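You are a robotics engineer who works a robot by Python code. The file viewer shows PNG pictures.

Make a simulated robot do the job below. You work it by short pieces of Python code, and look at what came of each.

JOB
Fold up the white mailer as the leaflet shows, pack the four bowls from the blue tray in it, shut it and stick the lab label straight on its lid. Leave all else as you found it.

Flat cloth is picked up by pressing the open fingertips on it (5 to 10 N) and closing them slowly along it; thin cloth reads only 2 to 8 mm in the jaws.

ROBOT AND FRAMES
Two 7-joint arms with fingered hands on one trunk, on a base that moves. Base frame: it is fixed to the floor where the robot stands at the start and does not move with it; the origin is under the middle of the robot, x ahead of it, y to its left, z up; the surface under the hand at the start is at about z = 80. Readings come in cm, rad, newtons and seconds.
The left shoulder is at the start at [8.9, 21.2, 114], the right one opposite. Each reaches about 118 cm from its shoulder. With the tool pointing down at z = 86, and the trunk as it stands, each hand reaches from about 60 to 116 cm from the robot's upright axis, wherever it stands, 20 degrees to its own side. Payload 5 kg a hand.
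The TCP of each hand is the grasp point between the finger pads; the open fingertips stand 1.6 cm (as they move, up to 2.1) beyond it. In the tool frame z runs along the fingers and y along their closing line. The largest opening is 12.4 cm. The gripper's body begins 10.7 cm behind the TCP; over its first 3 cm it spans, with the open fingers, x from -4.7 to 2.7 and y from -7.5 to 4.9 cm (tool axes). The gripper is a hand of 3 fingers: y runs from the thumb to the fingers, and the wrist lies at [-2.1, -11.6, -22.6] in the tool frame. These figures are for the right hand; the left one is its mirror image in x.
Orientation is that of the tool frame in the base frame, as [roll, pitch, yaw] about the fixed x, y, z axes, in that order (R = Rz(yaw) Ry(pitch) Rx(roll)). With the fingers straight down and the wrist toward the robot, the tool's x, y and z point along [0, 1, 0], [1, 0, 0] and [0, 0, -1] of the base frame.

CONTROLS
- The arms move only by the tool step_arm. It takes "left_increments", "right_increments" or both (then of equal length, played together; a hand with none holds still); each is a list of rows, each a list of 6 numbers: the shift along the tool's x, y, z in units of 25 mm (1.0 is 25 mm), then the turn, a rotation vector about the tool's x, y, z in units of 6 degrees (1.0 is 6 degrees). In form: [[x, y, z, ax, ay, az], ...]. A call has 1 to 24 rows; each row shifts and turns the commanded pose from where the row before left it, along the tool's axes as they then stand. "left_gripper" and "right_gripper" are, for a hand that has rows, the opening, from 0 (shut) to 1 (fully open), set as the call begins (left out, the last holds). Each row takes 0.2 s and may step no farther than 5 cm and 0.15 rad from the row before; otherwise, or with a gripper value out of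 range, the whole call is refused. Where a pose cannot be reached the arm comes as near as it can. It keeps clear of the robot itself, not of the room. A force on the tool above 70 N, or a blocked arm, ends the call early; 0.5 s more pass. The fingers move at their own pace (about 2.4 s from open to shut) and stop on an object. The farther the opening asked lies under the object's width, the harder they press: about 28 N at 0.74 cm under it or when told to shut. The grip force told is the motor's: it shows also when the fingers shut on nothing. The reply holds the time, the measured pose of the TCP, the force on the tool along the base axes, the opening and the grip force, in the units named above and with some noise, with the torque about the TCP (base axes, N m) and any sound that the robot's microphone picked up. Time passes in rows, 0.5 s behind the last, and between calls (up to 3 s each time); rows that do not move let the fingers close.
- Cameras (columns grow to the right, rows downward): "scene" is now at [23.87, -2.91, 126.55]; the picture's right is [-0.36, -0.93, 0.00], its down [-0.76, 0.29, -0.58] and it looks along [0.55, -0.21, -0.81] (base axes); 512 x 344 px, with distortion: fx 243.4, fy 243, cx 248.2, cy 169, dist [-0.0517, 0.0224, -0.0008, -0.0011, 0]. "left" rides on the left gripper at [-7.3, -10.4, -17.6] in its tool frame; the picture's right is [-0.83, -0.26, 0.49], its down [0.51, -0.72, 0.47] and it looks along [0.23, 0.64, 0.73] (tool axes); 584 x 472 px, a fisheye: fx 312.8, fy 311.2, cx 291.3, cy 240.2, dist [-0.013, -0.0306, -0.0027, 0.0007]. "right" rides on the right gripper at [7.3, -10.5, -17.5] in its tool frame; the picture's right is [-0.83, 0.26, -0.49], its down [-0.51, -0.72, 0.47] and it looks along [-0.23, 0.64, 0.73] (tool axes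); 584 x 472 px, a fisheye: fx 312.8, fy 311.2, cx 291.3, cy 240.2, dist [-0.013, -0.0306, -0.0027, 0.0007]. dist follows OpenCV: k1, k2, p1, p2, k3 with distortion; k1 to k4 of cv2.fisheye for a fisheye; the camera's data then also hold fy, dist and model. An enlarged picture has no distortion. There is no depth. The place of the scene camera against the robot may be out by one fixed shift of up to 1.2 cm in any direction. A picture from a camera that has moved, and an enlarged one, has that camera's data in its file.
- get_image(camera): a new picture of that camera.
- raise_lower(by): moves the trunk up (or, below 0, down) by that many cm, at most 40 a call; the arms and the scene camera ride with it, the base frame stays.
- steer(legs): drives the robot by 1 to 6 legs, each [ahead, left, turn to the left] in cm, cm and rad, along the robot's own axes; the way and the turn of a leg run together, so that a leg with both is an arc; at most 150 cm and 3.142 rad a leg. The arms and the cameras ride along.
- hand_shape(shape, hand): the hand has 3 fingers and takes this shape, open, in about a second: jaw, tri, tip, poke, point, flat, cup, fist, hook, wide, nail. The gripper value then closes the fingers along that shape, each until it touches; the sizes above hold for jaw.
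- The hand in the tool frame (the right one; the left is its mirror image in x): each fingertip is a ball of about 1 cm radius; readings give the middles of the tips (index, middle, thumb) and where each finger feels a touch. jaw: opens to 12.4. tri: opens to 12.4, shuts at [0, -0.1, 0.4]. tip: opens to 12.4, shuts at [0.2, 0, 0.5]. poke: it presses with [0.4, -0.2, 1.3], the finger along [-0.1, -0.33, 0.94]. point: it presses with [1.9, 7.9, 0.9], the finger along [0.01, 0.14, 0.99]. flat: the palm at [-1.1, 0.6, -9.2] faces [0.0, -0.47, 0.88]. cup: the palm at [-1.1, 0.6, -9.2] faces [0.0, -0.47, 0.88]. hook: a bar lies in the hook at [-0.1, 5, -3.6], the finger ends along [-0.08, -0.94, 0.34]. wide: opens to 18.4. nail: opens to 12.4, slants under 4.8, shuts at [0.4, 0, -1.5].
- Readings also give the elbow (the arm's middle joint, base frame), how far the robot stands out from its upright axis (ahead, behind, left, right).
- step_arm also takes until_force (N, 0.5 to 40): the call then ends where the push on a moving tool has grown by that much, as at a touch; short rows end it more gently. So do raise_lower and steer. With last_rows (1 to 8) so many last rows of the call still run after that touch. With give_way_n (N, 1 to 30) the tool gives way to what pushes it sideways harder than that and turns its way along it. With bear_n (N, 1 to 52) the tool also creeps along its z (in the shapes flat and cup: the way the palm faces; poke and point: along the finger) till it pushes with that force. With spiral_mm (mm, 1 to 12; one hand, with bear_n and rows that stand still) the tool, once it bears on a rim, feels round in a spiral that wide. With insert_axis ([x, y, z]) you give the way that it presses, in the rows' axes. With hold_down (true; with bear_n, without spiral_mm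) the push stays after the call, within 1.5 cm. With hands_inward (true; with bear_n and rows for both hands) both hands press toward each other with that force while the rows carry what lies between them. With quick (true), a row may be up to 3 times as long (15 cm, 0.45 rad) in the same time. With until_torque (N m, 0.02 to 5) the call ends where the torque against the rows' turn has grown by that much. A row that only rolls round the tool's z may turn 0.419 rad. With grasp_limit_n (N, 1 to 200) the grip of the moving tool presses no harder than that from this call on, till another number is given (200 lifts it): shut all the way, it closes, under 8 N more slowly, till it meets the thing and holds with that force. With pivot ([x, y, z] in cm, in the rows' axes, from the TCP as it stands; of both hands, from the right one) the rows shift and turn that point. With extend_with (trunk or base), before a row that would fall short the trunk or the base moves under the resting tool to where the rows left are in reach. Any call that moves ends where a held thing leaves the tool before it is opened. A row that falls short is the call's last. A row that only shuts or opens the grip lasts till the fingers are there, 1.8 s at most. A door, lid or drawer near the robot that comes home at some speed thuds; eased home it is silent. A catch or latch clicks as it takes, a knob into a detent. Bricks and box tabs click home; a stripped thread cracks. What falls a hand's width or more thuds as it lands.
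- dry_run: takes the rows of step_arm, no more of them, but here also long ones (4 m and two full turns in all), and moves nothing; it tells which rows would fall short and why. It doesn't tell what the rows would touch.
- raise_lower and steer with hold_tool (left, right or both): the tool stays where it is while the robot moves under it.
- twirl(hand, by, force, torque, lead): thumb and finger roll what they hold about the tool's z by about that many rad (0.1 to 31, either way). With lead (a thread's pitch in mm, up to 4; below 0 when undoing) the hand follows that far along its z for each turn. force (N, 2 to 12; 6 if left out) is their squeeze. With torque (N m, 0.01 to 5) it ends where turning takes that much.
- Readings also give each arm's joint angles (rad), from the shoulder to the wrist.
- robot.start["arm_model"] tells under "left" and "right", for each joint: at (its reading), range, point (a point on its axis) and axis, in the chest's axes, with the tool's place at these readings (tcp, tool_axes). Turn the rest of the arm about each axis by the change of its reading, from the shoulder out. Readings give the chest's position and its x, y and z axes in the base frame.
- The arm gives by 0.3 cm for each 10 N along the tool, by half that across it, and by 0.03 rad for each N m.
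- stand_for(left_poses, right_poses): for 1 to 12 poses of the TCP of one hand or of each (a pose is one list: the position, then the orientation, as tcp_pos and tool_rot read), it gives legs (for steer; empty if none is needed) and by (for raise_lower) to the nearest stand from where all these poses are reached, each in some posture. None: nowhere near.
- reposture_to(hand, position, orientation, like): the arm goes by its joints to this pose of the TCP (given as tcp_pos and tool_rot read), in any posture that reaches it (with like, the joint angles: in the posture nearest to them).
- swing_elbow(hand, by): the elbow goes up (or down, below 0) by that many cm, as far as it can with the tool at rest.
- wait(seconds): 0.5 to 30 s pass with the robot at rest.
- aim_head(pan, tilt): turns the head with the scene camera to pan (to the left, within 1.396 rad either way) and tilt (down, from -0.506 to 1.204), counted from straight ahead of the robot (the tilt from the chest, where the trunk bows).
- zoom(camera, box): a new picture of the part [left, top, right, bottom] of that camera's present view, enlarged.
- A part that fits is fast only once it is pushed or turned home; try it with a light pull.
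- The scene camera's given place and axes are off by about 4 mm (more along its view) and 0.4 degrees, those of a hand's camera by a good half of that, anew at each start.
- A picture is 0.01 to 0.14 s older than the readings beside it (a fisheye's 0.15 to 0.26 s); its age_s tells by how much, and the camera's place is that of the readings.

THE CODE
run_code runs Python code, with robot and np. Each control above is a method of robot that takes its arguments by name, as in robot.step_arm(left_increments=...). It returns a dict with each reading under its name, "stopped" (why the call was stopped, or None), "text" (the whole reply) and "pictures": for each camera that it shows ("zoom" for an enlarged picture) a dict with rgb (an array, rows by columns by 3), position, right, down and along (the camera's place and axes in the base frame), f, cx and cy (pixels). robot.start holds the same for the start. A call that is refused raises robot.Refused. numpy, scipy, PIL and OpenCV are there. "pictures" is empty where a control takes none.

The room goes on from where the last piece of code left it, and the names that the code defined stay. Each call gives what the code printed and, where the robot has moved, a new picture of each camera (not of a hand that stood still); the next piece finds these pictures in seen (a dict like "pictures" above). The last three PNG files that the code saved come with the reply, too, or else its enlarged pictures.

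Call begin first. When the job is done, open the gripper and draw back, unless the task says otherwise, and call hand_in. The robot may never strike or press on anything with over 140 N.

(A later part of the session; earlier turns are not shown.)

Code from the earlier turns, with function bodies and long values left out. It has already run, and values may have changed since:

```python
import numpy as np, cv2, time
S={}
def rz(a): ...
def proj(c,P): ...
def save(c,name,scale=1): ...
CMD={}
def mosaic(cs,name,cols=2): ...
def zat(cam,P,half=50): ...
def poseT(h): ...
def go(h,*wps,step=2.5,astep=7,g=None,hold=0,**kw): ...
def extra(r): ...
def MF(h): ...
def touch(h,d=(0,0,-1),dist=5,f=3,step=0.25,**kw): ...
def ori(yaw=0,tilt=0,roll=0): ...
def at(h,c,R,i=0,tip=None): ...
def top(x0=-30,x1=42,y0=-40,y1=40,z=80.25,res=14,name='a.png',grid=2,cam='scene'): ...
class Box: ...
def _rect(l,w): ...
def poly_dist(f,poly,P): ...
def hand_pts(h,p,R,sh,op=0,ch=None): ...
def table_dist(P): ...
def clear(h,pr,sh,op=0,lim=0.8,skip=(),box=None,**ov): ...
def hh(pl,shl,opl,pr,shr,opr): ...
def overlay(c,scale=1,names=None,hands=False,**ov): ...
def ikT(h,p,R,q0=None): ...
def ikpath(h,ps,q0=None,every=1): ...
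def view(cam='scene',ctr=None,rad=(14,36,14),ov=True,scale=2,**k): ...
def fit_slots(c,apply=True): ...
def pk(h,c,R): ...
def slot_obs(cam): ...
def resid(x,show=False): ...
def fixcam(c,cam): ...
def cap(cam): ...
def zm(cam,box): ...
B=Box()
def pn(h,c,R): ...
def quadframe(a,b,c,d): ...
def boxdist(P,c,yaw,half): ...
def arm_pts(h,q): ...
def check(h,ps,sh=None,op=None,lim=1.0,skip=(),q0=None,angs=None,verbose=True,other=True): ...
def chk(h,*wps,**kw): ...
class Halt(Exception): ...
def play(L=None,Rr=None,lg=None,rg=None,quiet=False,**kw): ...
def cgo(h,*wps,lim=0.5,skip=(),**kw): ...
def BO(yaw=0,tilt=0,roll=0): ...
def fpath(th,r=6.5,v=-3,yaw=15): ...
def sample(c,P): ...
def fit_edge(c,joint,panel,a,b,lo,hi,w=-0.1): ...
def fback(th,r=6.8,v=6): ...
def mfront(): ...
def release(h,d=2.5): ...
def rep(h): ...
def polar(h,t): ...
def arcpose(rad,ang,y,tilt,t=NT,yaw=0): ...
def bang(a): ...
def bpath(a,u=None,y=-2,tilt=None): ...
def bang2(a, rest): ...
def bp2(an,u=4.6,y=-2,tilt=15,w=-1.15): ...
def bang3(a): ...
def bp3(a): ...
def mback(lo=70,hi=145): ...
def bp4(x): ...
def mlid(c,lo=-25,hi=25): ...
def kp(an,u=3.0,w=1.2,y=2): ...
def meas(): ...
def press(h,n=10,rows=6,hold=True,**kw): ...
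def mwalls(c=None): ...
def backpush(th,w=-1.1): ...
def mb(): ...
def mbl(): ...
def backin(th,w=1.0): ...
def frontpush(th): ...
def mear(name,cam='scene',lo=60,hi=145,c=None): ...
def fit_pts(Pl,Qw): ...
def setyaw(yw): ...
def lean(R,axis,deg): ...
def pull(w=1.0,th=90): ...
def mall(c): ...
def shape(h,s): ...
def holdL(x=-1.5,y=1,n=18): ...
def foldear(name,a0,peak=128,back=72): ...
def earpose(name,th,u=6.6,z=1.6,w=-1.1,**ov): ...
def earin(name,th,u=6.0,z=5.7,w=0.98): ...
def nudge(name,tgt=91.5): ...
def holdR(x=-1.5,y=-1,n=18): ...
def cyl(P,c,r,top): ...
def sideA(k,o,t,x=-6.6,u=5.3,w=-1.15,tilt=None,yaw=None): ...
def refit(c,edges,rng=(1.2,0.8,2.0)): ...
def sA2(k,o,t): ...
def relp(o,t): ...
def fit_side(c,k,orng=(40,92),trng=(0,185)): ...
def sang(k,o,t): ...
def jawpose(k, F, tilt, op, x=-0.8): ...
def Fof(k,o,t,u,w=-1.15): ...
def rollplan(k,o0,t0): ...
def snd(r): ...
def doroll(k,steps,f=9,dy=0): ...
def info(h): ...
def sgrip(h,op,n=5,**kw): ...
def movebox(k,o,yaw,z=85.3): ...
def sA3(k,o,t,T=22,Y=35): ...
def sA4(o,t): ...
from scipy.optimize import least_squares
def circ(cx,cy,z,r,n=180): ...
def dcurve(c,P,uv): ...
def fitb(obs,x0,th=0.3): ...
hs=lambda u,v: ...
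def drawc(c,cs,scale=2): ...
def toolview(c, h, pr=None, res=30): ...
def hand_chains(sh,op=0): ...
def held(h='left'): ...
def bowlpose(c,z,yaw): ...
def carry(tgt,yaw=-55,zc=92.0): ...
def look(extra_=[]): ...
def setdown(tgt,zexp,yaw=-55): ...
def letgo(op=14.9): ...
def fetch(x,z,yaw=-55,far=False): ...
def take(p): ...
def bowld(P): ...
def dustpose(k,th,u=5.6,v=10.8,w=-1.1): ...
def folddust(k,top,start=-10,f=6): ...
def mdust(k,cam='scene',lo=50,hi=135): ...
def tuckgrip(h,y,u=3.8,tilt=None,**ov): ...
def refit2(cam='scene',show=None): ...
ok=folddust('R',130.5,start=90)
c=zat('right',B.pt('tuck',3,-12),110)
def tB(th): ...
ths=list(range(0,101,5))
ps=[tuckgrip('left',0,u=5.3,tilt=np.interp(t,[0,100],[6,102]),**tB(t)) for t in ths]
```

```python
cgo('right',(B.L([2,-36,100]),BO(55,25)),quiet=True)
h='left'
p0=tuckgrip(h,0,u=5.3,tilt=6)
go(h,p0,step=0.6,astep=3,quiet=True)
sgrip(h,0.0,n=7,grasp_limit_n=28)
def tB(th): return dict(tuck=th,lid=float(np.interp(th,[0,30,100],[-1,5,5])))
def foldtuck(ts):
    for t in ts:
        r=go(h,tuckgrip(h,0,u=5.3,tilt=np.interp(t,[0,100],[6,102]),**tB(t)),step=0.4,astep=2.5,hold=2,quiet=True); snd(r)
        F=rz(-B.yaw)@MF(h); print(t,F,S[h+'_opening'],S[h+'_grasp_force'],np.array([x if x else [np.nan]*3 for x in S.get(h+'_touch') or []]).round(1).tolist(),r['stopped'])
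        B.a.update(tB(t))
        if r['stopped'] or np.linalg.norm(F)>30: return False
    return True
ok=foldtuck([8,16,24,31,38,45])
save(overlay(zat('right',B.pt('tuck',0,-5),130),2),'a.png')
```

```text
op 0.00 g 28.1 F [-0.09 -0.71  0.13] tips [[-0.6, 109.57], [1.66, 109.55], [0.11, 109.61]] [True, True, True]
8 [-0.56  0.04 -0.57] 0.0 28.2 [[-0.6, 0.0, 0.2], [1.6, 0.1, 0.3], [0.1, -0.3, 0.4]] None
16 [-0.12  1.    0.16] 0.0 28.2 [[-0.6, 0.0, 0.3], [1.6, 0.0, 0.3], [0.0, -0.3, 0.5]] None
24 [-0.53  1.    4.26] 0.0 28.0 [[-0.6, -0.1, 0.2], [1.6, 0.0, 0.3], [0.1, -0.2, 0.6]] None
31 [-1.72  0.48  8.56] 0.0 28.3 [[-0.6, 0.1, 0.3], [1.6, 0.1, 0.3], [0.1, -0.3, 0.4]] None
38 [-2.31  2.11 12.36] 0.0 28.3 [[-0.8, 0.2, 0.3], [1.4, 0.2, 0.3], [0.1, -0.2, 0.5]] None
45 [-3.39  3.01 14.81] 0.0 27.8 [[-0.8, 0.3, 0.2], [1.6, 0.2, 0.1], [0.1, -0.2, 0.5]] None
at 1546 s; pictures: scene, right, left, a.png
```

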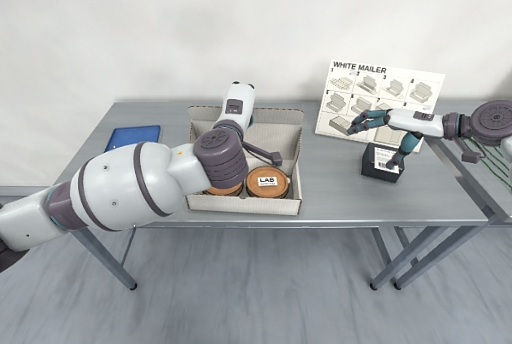

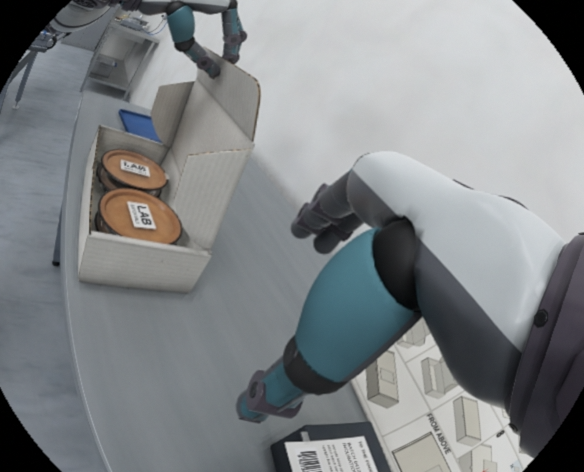

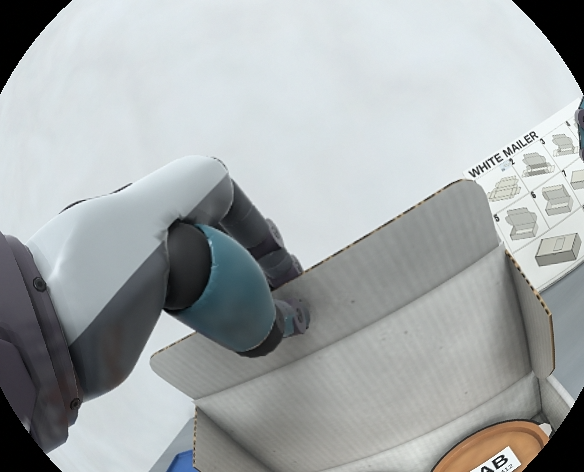

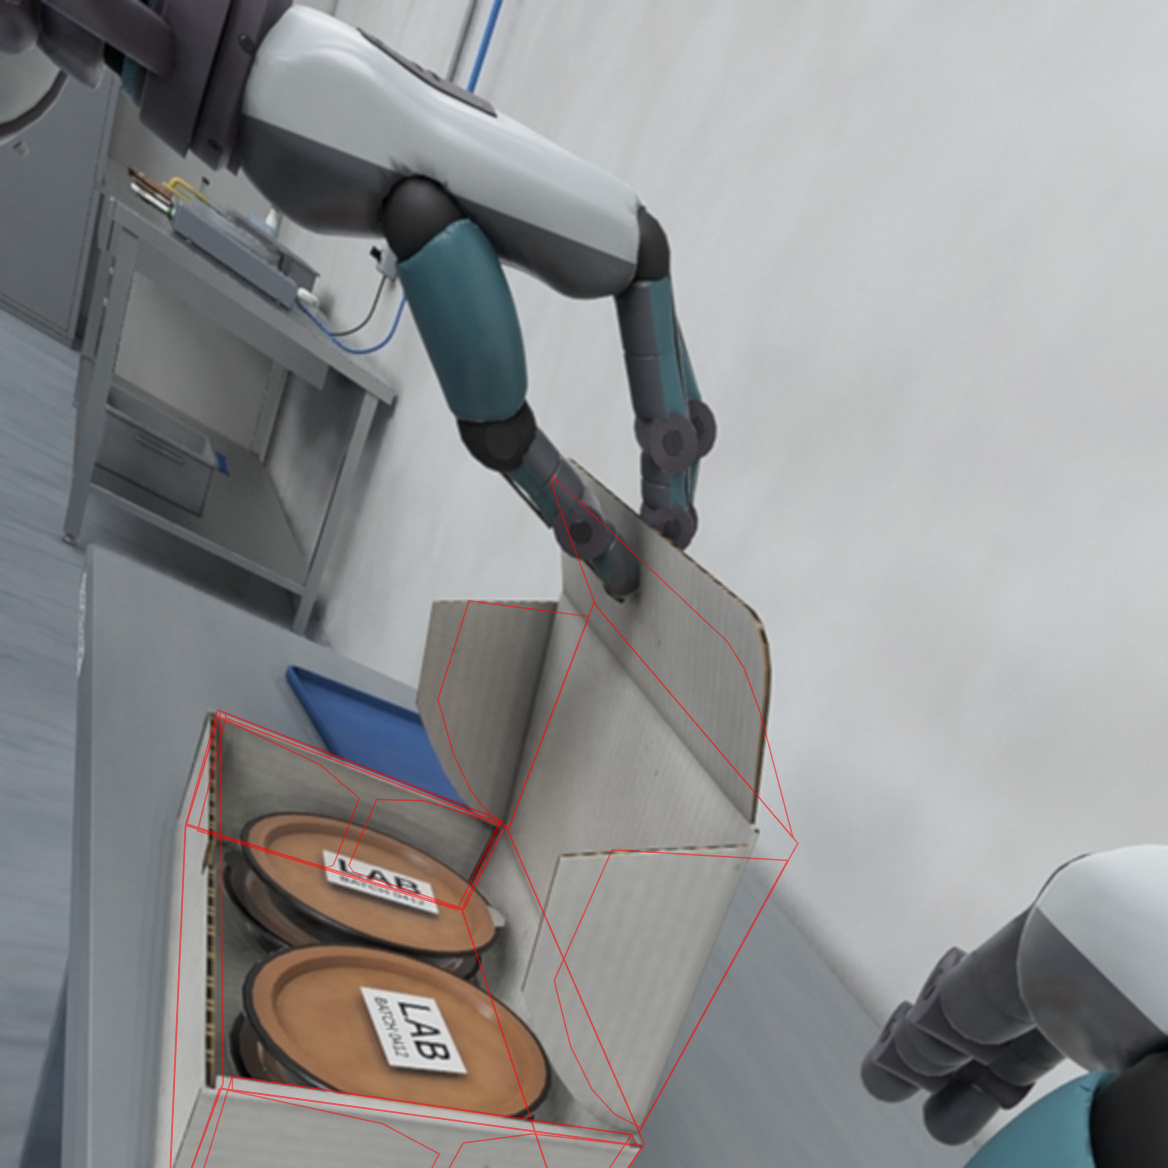

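```python
from scipy.ndimage import gaussian_filter as gf
def fitLT(c,l0,t0,dl=12,dt=35,edges=None):
    g=np.asarray(c['rgb']).astype(np.float32)[...,2]; g=gf(g,0.8)-gf(g,4)
    def cost(es,**ov):
        F=B.frames(**ov); P=[]
        for n,a,b,m in es:
            f=F[n]; uv=np.linspace(a,b,m); P.append(f[0]+uv[:,:1]*f[1]+uv[:,1:]*f[2]-0.12*f[3])
        uv=proj(c,np.vstack(P)).astype(np.float32)
        return float(cv2.remap(g,uv[:,0:1],uv[:,1:2],cv2.INTER_LINEAR).mean())
    eL=[('dustR',(0.5,15.45),(6.6,13.4),30),('dustL',(0.5,-15.45),(6.6,-13.4),20)]
    eT=edges or [('tuck',(0.5,-15.5),(5.4,-15.4),30),('tuck',(7.3,-13.3),(7.3,-4),25)]
    bl=min((cost(eL,lid=l),l) for l in np.arange(l0-dl,l0+dl,0.25))
    bt=min((cost(eT,lid=bl[1],tuck=t),t) for t in np.arange(t0-dt,t0+dt,0.5))
    print('lid',bl,'tuck',bt); return bl[1],bt[1]
c=zat('right',B.pt('tuck',0,-5),130)
l,t=fitLT(c,10,30); B.a.update(lid=l,tuck=t)
f=B.frames()['tuck']; pp,RR=poseT(h); d=pp+RR@[0,0,0.4]-f[0]; print('grip u,w',d@f[1],d@f[3])
save(overlay(c,2),'a.png')
```

```text
lid (-5.096909999847412, np.float64(9.25)) tuck (-5.769183158874512, np.float64(64.5))
grip u,w 4.248835344916004 -3.3538284347050538
at 1548 s; pictures: a.png
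```

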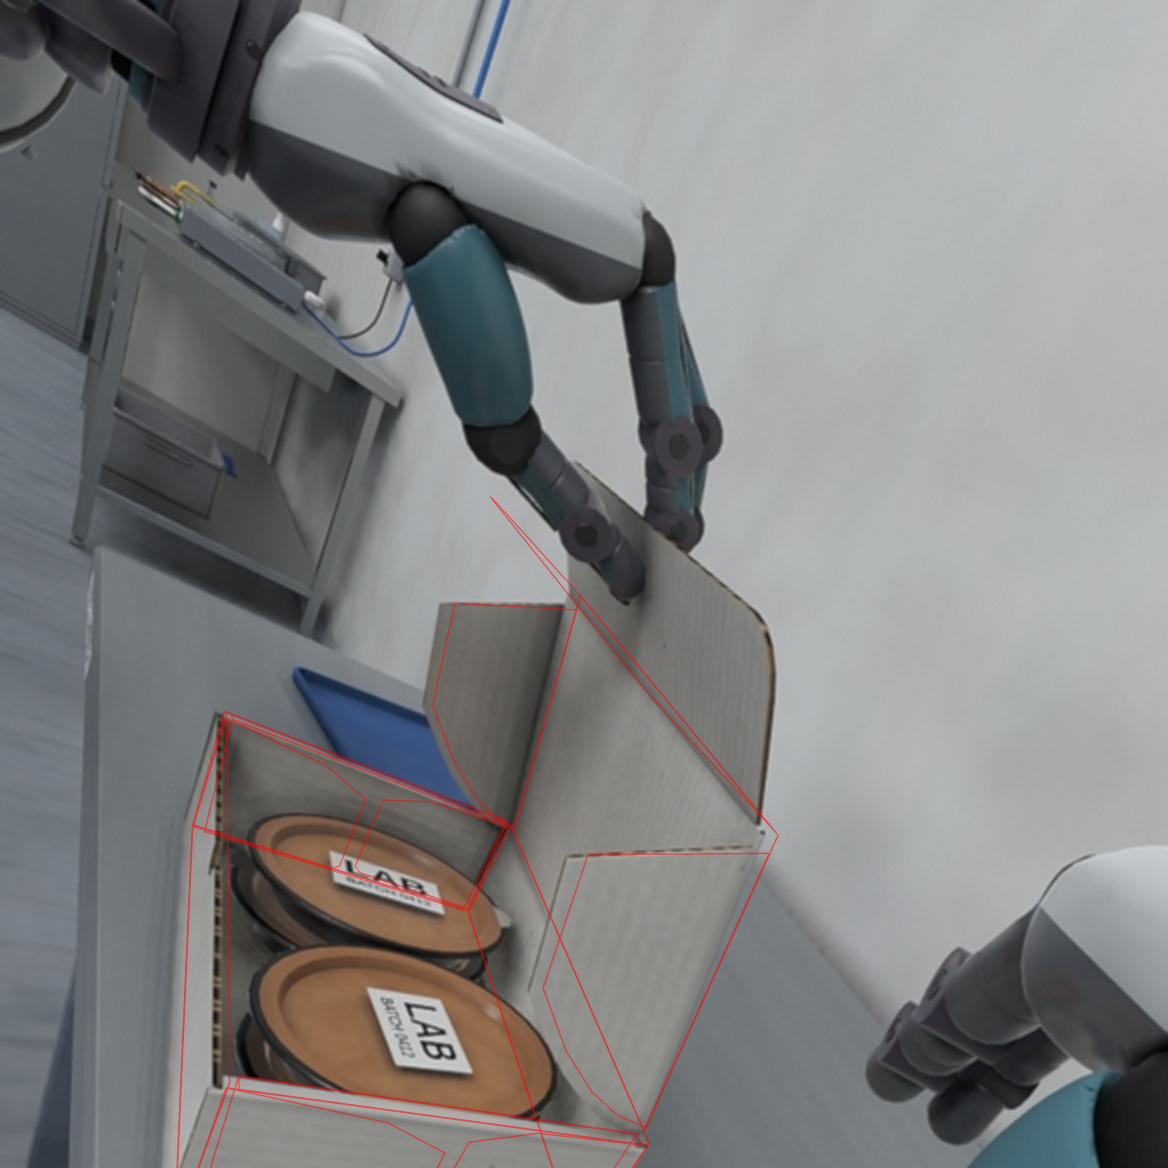

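```python
def fitman(c,obs,names,x0,scale=2):
    def f(x):
        ov=dict(zip(names,x)); out=[]
        for (n,u,v),uv in obs: out+=list((proj(c,B.pt(n,u,v,-0.1,**ov))[0]+0.5)*scale-0.5-np.array(uv))
        return out
    s=least_squares(f,x0); print(dict(zip(names,s.x.round(1))),np.round(s.fun,0)); return dict(zip(names,[float(v) for v in s.x]))
a=fitman(c,[(('lid',16.45,-16),(762,830)),(('dustR',6.8,13.3),(567,857)),(('dustL',6.8,-13.3),(440,603)),(('tuck',7.3,-13.5),(757,615)),(('tuck',7.3,13.5),(581,463))],['lid','tuck'],[10,25])
B.a.update(a)
def gripuw():
    f=B.frames()['tuck']; pp,RR=poseT(h); d=pp+RR@[0,0,0.4]-f[0]; print('grip u,w %.2f %.2f'%(d@f[1],d@f[3])); return d@f[1]
gripuw(); save(overlay(c,2),'a.png')
```

```text
{'lid': np.float64(12.0), 'tuck': np.float64(15.1)} [ 1.  1.  2.  2.  2.  0.  5. -6. -4. -8.]
grip u,w 5.13 0.04
at 1548 s; pictures: a.png
```

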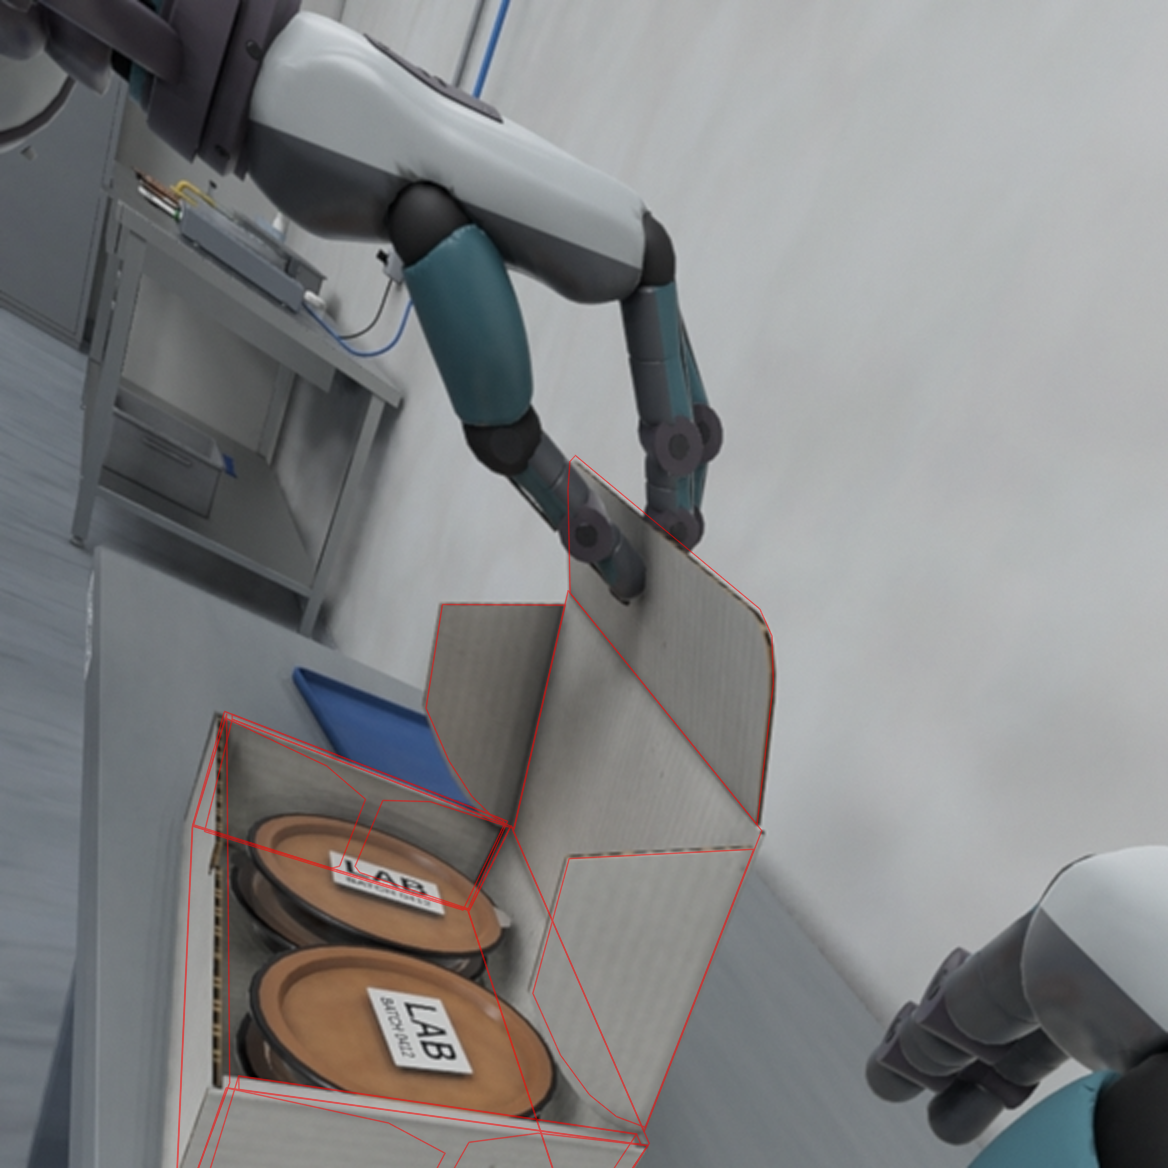

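```python
def foldtuck(ts,lag=6):
    for t in ts:
        r=go(h,tuckgrip(h,0,u=5.3,tilt=np.interp(t,[45,100],[49,97]),**tB(t)),step=0.4,astep=2.5,hold=2,quiet=True); snd(r)
        F=rz(-B.yaw)@MF(h); 
        # linkage solution from the measured pinch
        pp,RR=poseT(h); g=B.loc(pp+RR@[0,0,0.4]); H_=B.loc(B.pt('lid',0,0)); d=np.hypot(g[0]-H_[0],g[2]-H_[2]); u=5.15
        th=np.degrees(np.arccos(np.clip((d*d-16.45**2-u*u)/(2*16.45*u),-1,1)))
        la=np.degrees(np.arctan2(H_[0]-g[0],g[2]-H_[2]))-np.degrees(np.arctan2(u*np.sin(np.radians(th)),16.45+u*np.cos(np.radians(th))))+90-B.a['back']
        print(t,F,'tuck %.0f lid %.1f'%(th,la),S[h+'_opening'],np.array([x if x else [np.nan]*3 for x in S.get(h+'_touch') or []]).round(1).tolist(),r['stopped'])
        B.a.update(tuck=float(th),lid=float(la))
        if r['stopped'] or np.linalg.norm(F)>30: return False
    return True
ok=foldtuck([51,57,63,70,77])
save(overlay(zat('right',B.pt('tuck',0,-5),130),2),'a.png')
```

```text
51 [-4.14  4.95 15.65] tuck 25 lid 10.9 0.0 [[-1.1, 0.3, 0.3], [1.5, 0.4, 0.3], [-0.2, -0.1, 0.3]] None
57 [-4.21  5.43 16.21] tuck 34 lid 10.2 0.0 [[-1.2, 0.3, 0.4], [1.5, 0.3, 0.2], [-0.0, -0.2, 0.4]] None
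63 [-3.54  5.29 13.94] tuck 47 lid 8.3 0.0 [[-1.2, 0.2, 0.4], [1.5, 0.3, 0.4], [-0.0, 0.0, 0.4]] None
70 [-3.15  5.52 11.9 ] tuck 60 lid 6.9 0.0 [[-1.2, 0.2, 0.5], [1.5, 0.2, 0.4], [-0.1, -0.1, 0.3]] None
77 [-2.58  4.77 10.38] tuck 69 lid 6.1 0.0 [[-1.2, 0.2, 0.5], [1.5, 0.2, 0.4], [-0.1, -0.1, 0.3]] None
at 1556 s; pictures: scene, left, a.png
```

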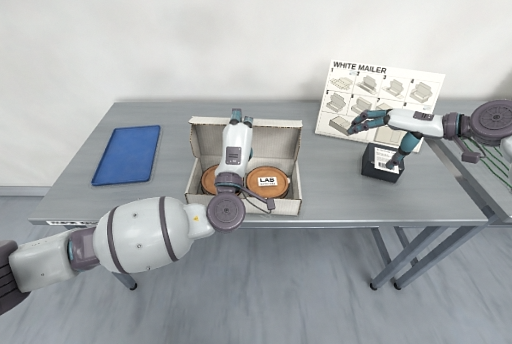

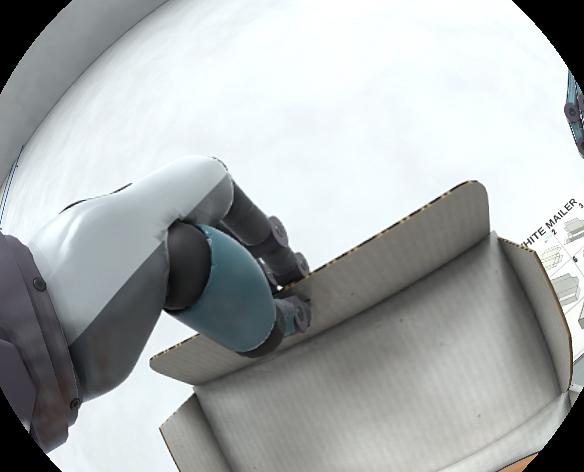

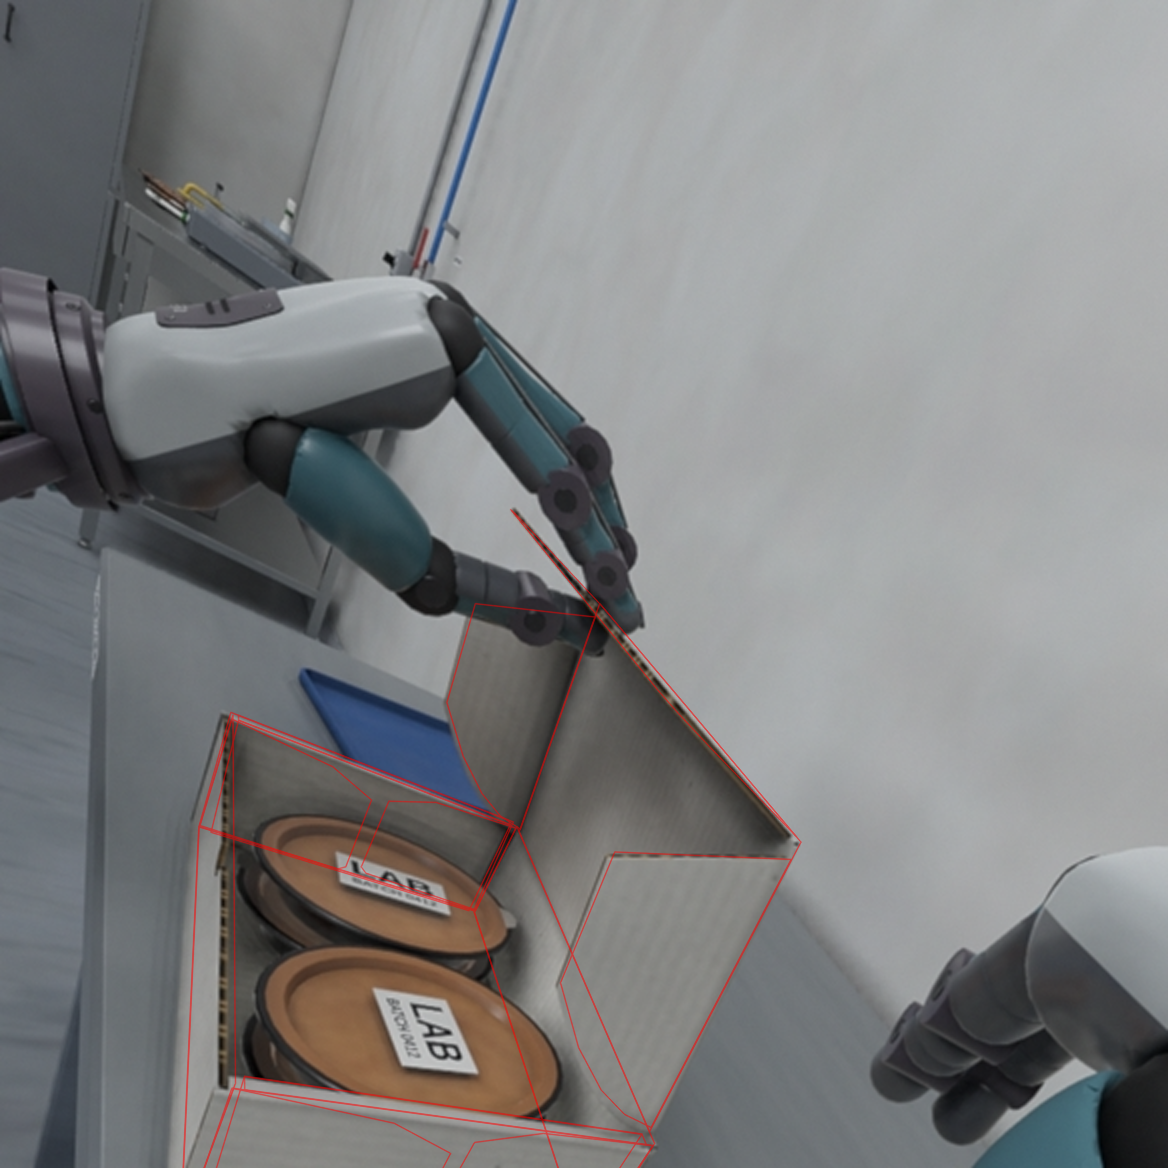

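```python
ok=foldtuck([84,91,97,102])
save(overlay(zat('right',B.pt('tuck',0,-5),130),2),'a.png')
if ok: ok=foldtuck([92,82,72,64])
```

```text
84 [-1.29 -2.13  7.5 ] tuck 76 lid 6.6 0.0 [[-0.7, 0.2, 0.5], [1.6, 0.2, 0.5], [0.0, 0.0, 0.2]] None
91 [-1.96 -2.61  7.81] tuck 85 lid 6.2 0.0 [[-0.7, 0.2, 0.5], [1.6, 0.3, 0.5], [-0.0, -0.0, 0.2]] None
97 [-1.65 -2.14  7.47] tuck 91 lid 5.9 0.0 [[-0.7, 0.2, 0.6], [1.6, 0.2, 0.5], [0.1, -0.0, 0.2]] None
102 [-1.55 -3.24  7.8 ] tuck 96 lid 5.7 0.0 [[-0.6, 0.2, 0.6], [1.6, 0.2, 0.6], [0.1, -0.1, 0.2]] None
92 [-0.4  -4.54  4.06] tuck 88 lid 5.2 0.0 [[-0.7, 0.1, 0.6], [1.6, 0.2, 0.6], [0.2, -0.1, 0.2]] None
82 [-0.5  -3.84  3.76] tuck 78 lid 6.1 0.0 [[-0.7, 0.2, 0.6], [1.6, 0.3, 0.6], [0.2, -0.1, 0.1]] None
72 [ 0.34 -4.36  1.31] tuck 68 lid 5.8 0.0 [[-0.6, 0.2, 0.5], [1.6, 0.2, 0.5], [0.2, -0.1, 0.2]] None
64 [ 0.47 -2.84  1.35] tuck 61 lid 5.6 0.0 [[-0.9, 0.1, 0.6], [1.7, 0.1, 0.6], [0.3, -0.0, 0.2]] None
at 1569 s; pictures: scene, left, a.png
```

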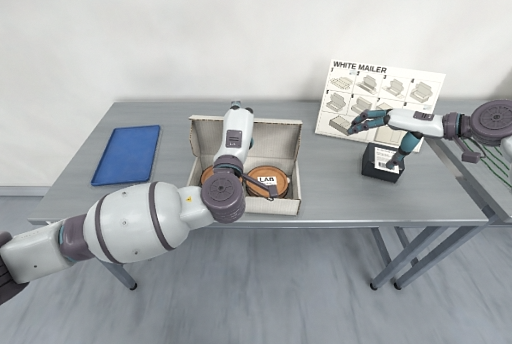

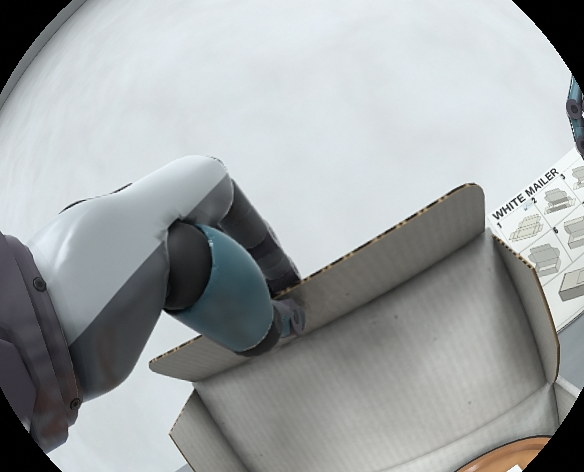

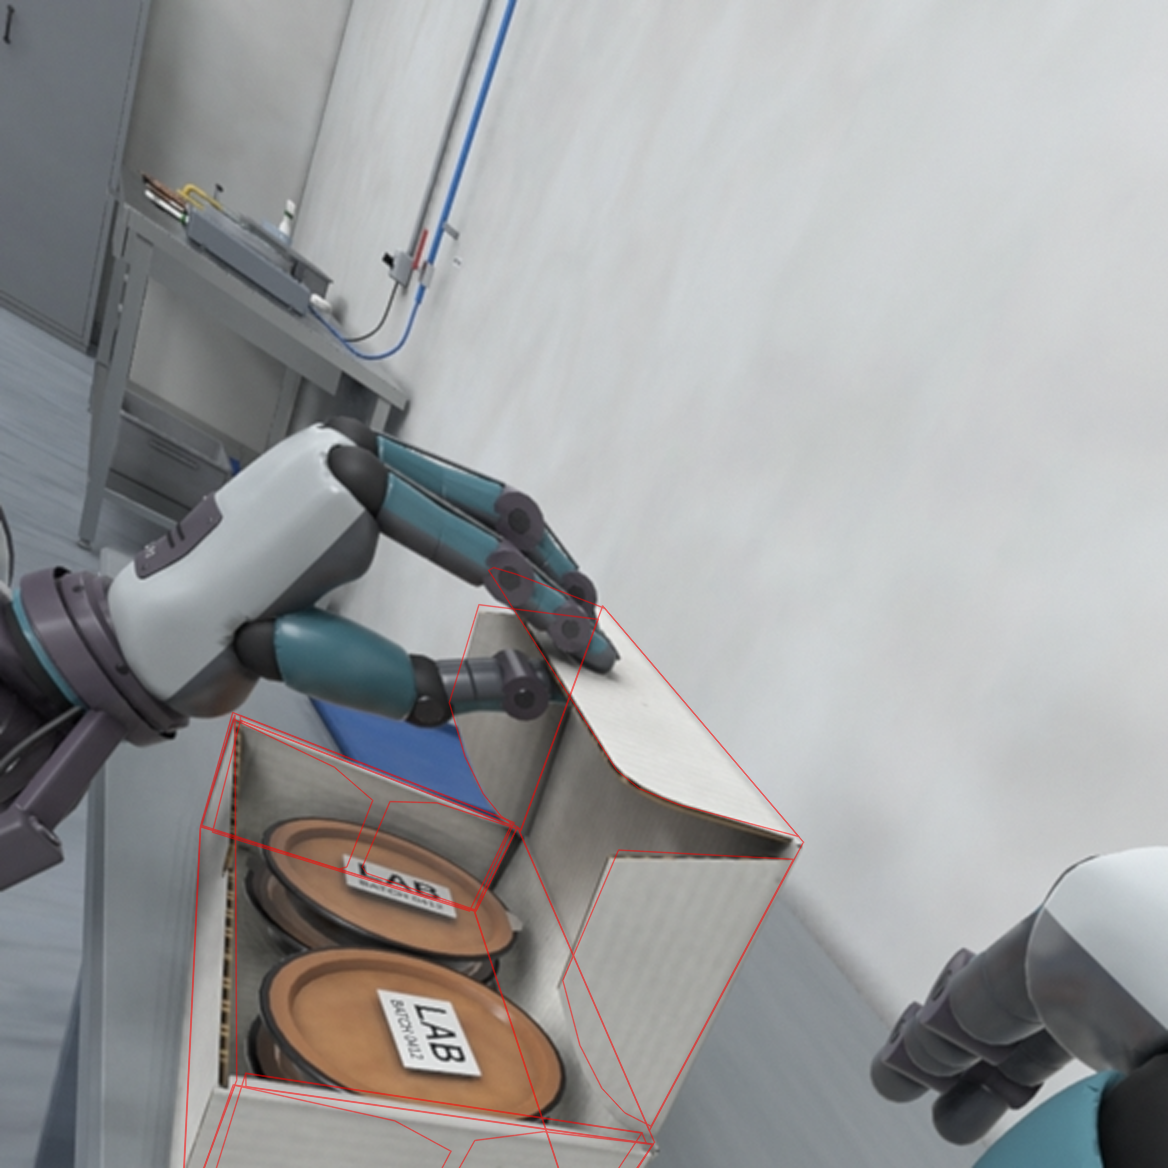

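```python
sgrip(h,3.0,grasp_limit_n=200)
pp,RR=CMD[h]; go(h,(pp-5*RR[:,2],RR),step=1.0,quiet=True)
cgo(h,(B.L([-6,22,110]),BO(-40,30)),(B.L([-2,34,102]),BO(-60,20)),quiet=True)
c=refit2(show='b.png')
cr=zat('right',B.pt('tuck',0,-5),130); save(overlay(cr,2),'a.png')
cl=zat('left',B.pt('tuck',0,5),130); save(overlay(cl,2),'c.png')
```

```text
op 3.19 g 0.1 F [ 0.07 -0.8   0.3 ] tips [[-0.83, 108.69], [1.59, 108.72], [0.12, 104.08]] []
refit [-47.3   0.3   0.   -1. ] [-5.5   4.15 80.2 ] -5.00
at 1582 s; pictures: scene, left, b.png, a.png, c.png
```

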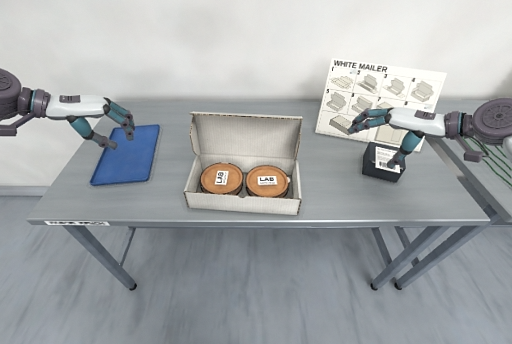

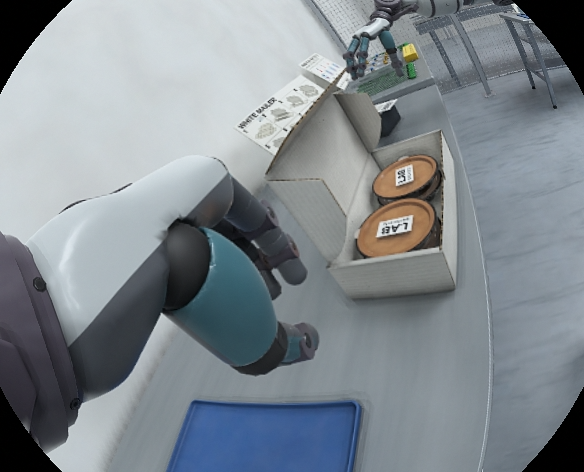

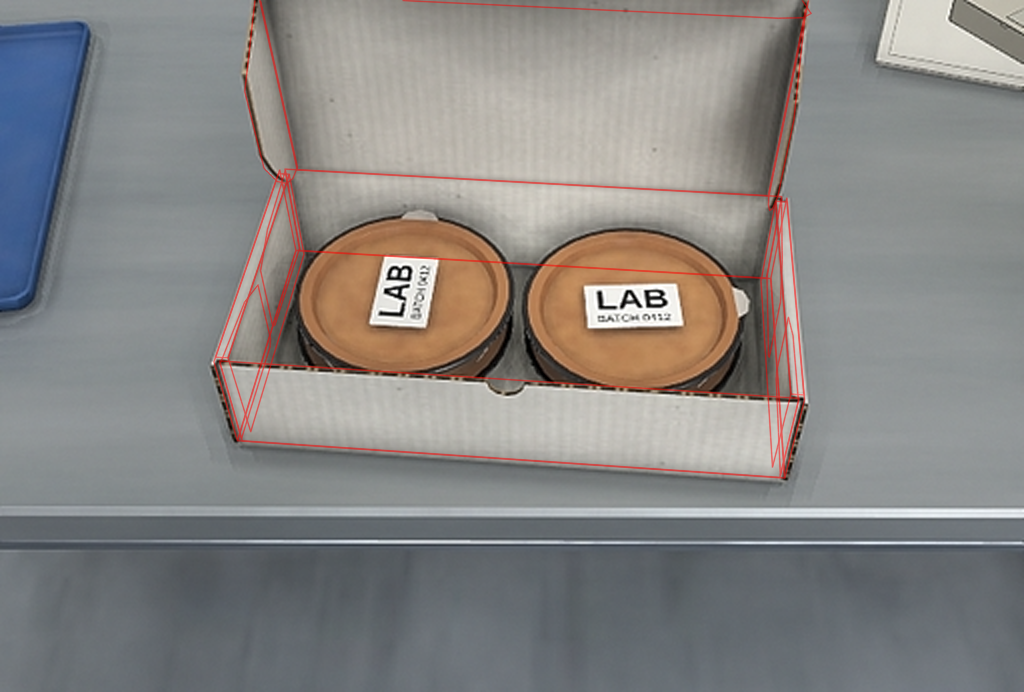

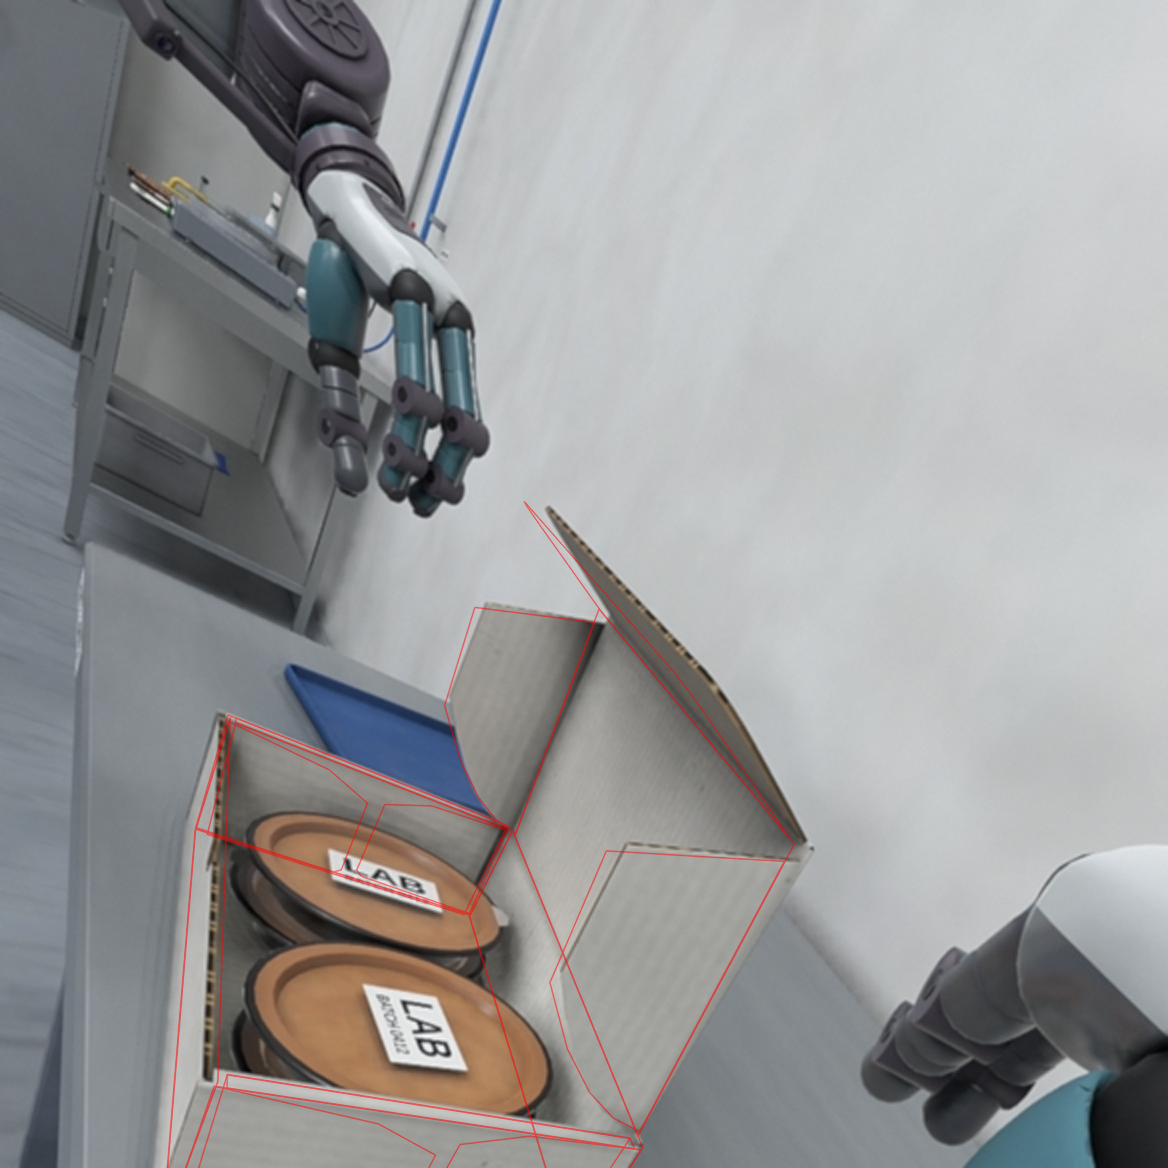

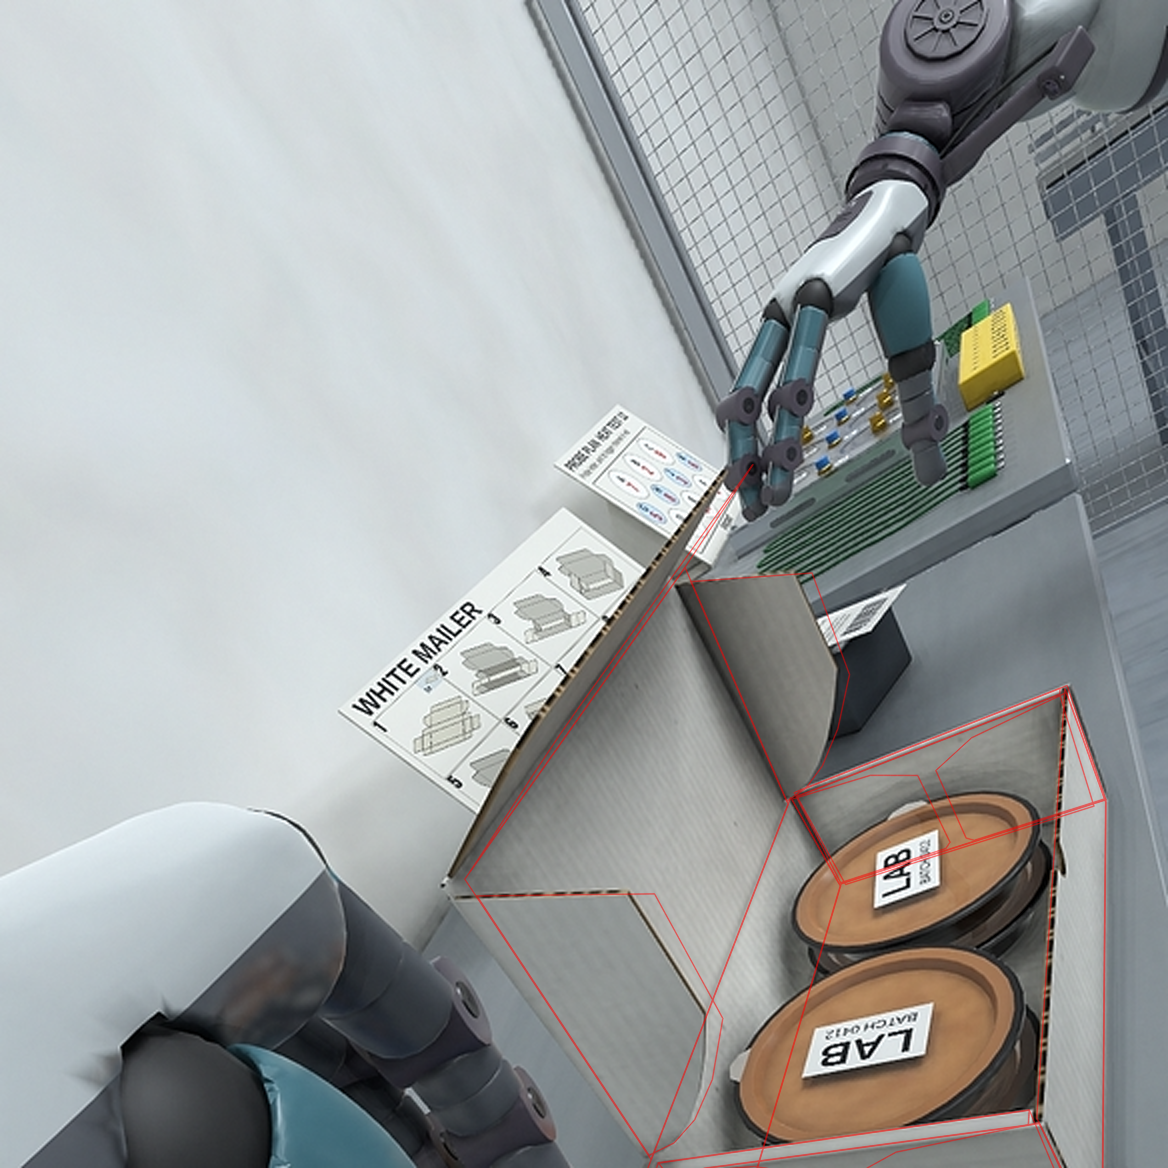

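```python
a1=fitman(cr,[(('lid',16.45,-16),(811,847)),(('dustR',6.8,13.3),(625,844)),(('dustL',6.8,-13.3),(486,604)),(('tuck',7.3,13.5),(548,509))],['lid','tuck'],[3,55])
a2=fitman(cl,[(('lid',16.45,16),(444,884)),(('dustR',6.8,13.3),(797,574)),(('dustL',6.8,-13.3),(631,891)),(('tuck',7.3,-13.5),(722,474))],['lid','tuck'],[3,55])
B.a.update({k_:(a1[k_]+a2[k_])/2 for k_ in a1}); print(B.a)
cR=B.L([0.2,-7.3,0]); cLf=B.L([0.25,7.5,0])
print(B.loc(B.pt('lid',0,0)),B.loc(B.pt('front',7.85,0)))
for lid in (55,60,63,66,68,70,75,80,91.75):
    print(lid,[B.loc(B.pt('tuck',7.2,0,lid=lid,tuck=t))[[0,2]].round(2).tolist() for t in (55,100,103,106)])
save(mosaic([overlay(zat('right',B.L([-8.4,-12,87]),35)),overlay(zat('left',B.L([-8.4,12,87]),35))]) if False else np.hstack([overlay(zat('right',B.L([-8.4,-15,86]),40)),overlay(zat('left',B.L([-8.4,15,86]),40))]),'a.png')
```

```text
{'lid': np.float64(2.7), 'tuck': np.float64(61.4)} [ 0.  4.  1.  6.  1.  3. -3. -4.]
{'lid': np.float64(1.9), 'tuck': np.float64(61.6)} [-1.  3. -2. -2. -2.  1.  4. -5.]
{'front': 90.75, 'back': 88.25, 'lid': 2.2852058500098957, 'tuck': 61.51922934625378, 'earFL': 90, 'earBL': 90, 'dustL': 94.0, 'outL': 90, 'spineL': 90, 'innL': 90, 'earFR': 88.75, 'earBR': 92.25, 'dustR': 95.75, 'outR': 90, 'spineR': 90, 'innR': 90}
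[ 8.66  0.   87.95] [-8.32  0.   88.05]
55 [[-11.36, 95.53], [-7.76, 91.36], [-7.42, 91.2], [-7.07, 91.06]]
60 [[-11.95, 93.76], [-8.0, 89.92], [-7.65, 89.78], [-7.29, 89.67]]
63 [[-12.22, 92.67], [-8.08, 89.04], [-7.72, 88.93], [-7.35, 88.84]]
66 [[-12.44, 91.57], [-8.11, 88.16], [-7.75, 88.07], [-7.38, 88.0]]
68 [[-12.56, 90.84], [-8.11, 87.58], [-7.74, 87.5], [-7.37, 87.44]]
70 [[-12.64, 90.09], [-8.09, 86.99], [-7.72, 86.93], [-7.34, 86.88]]
75 [[-12.75, 88.23], [-7.94, 85.54], [-7.57, 85.5], [-7.19, 85.49]]
80 [[-12.69, 86.36], [-7.67, 84.1], [-7.29, 84.1], [-6.92, 84.12]]
91.75 [[-11.92, 82.05], [-6.54, 80.86], [-6.17, 80.93], [-5.81, 81.03]]
at 1584 s; pictures: a.png
```

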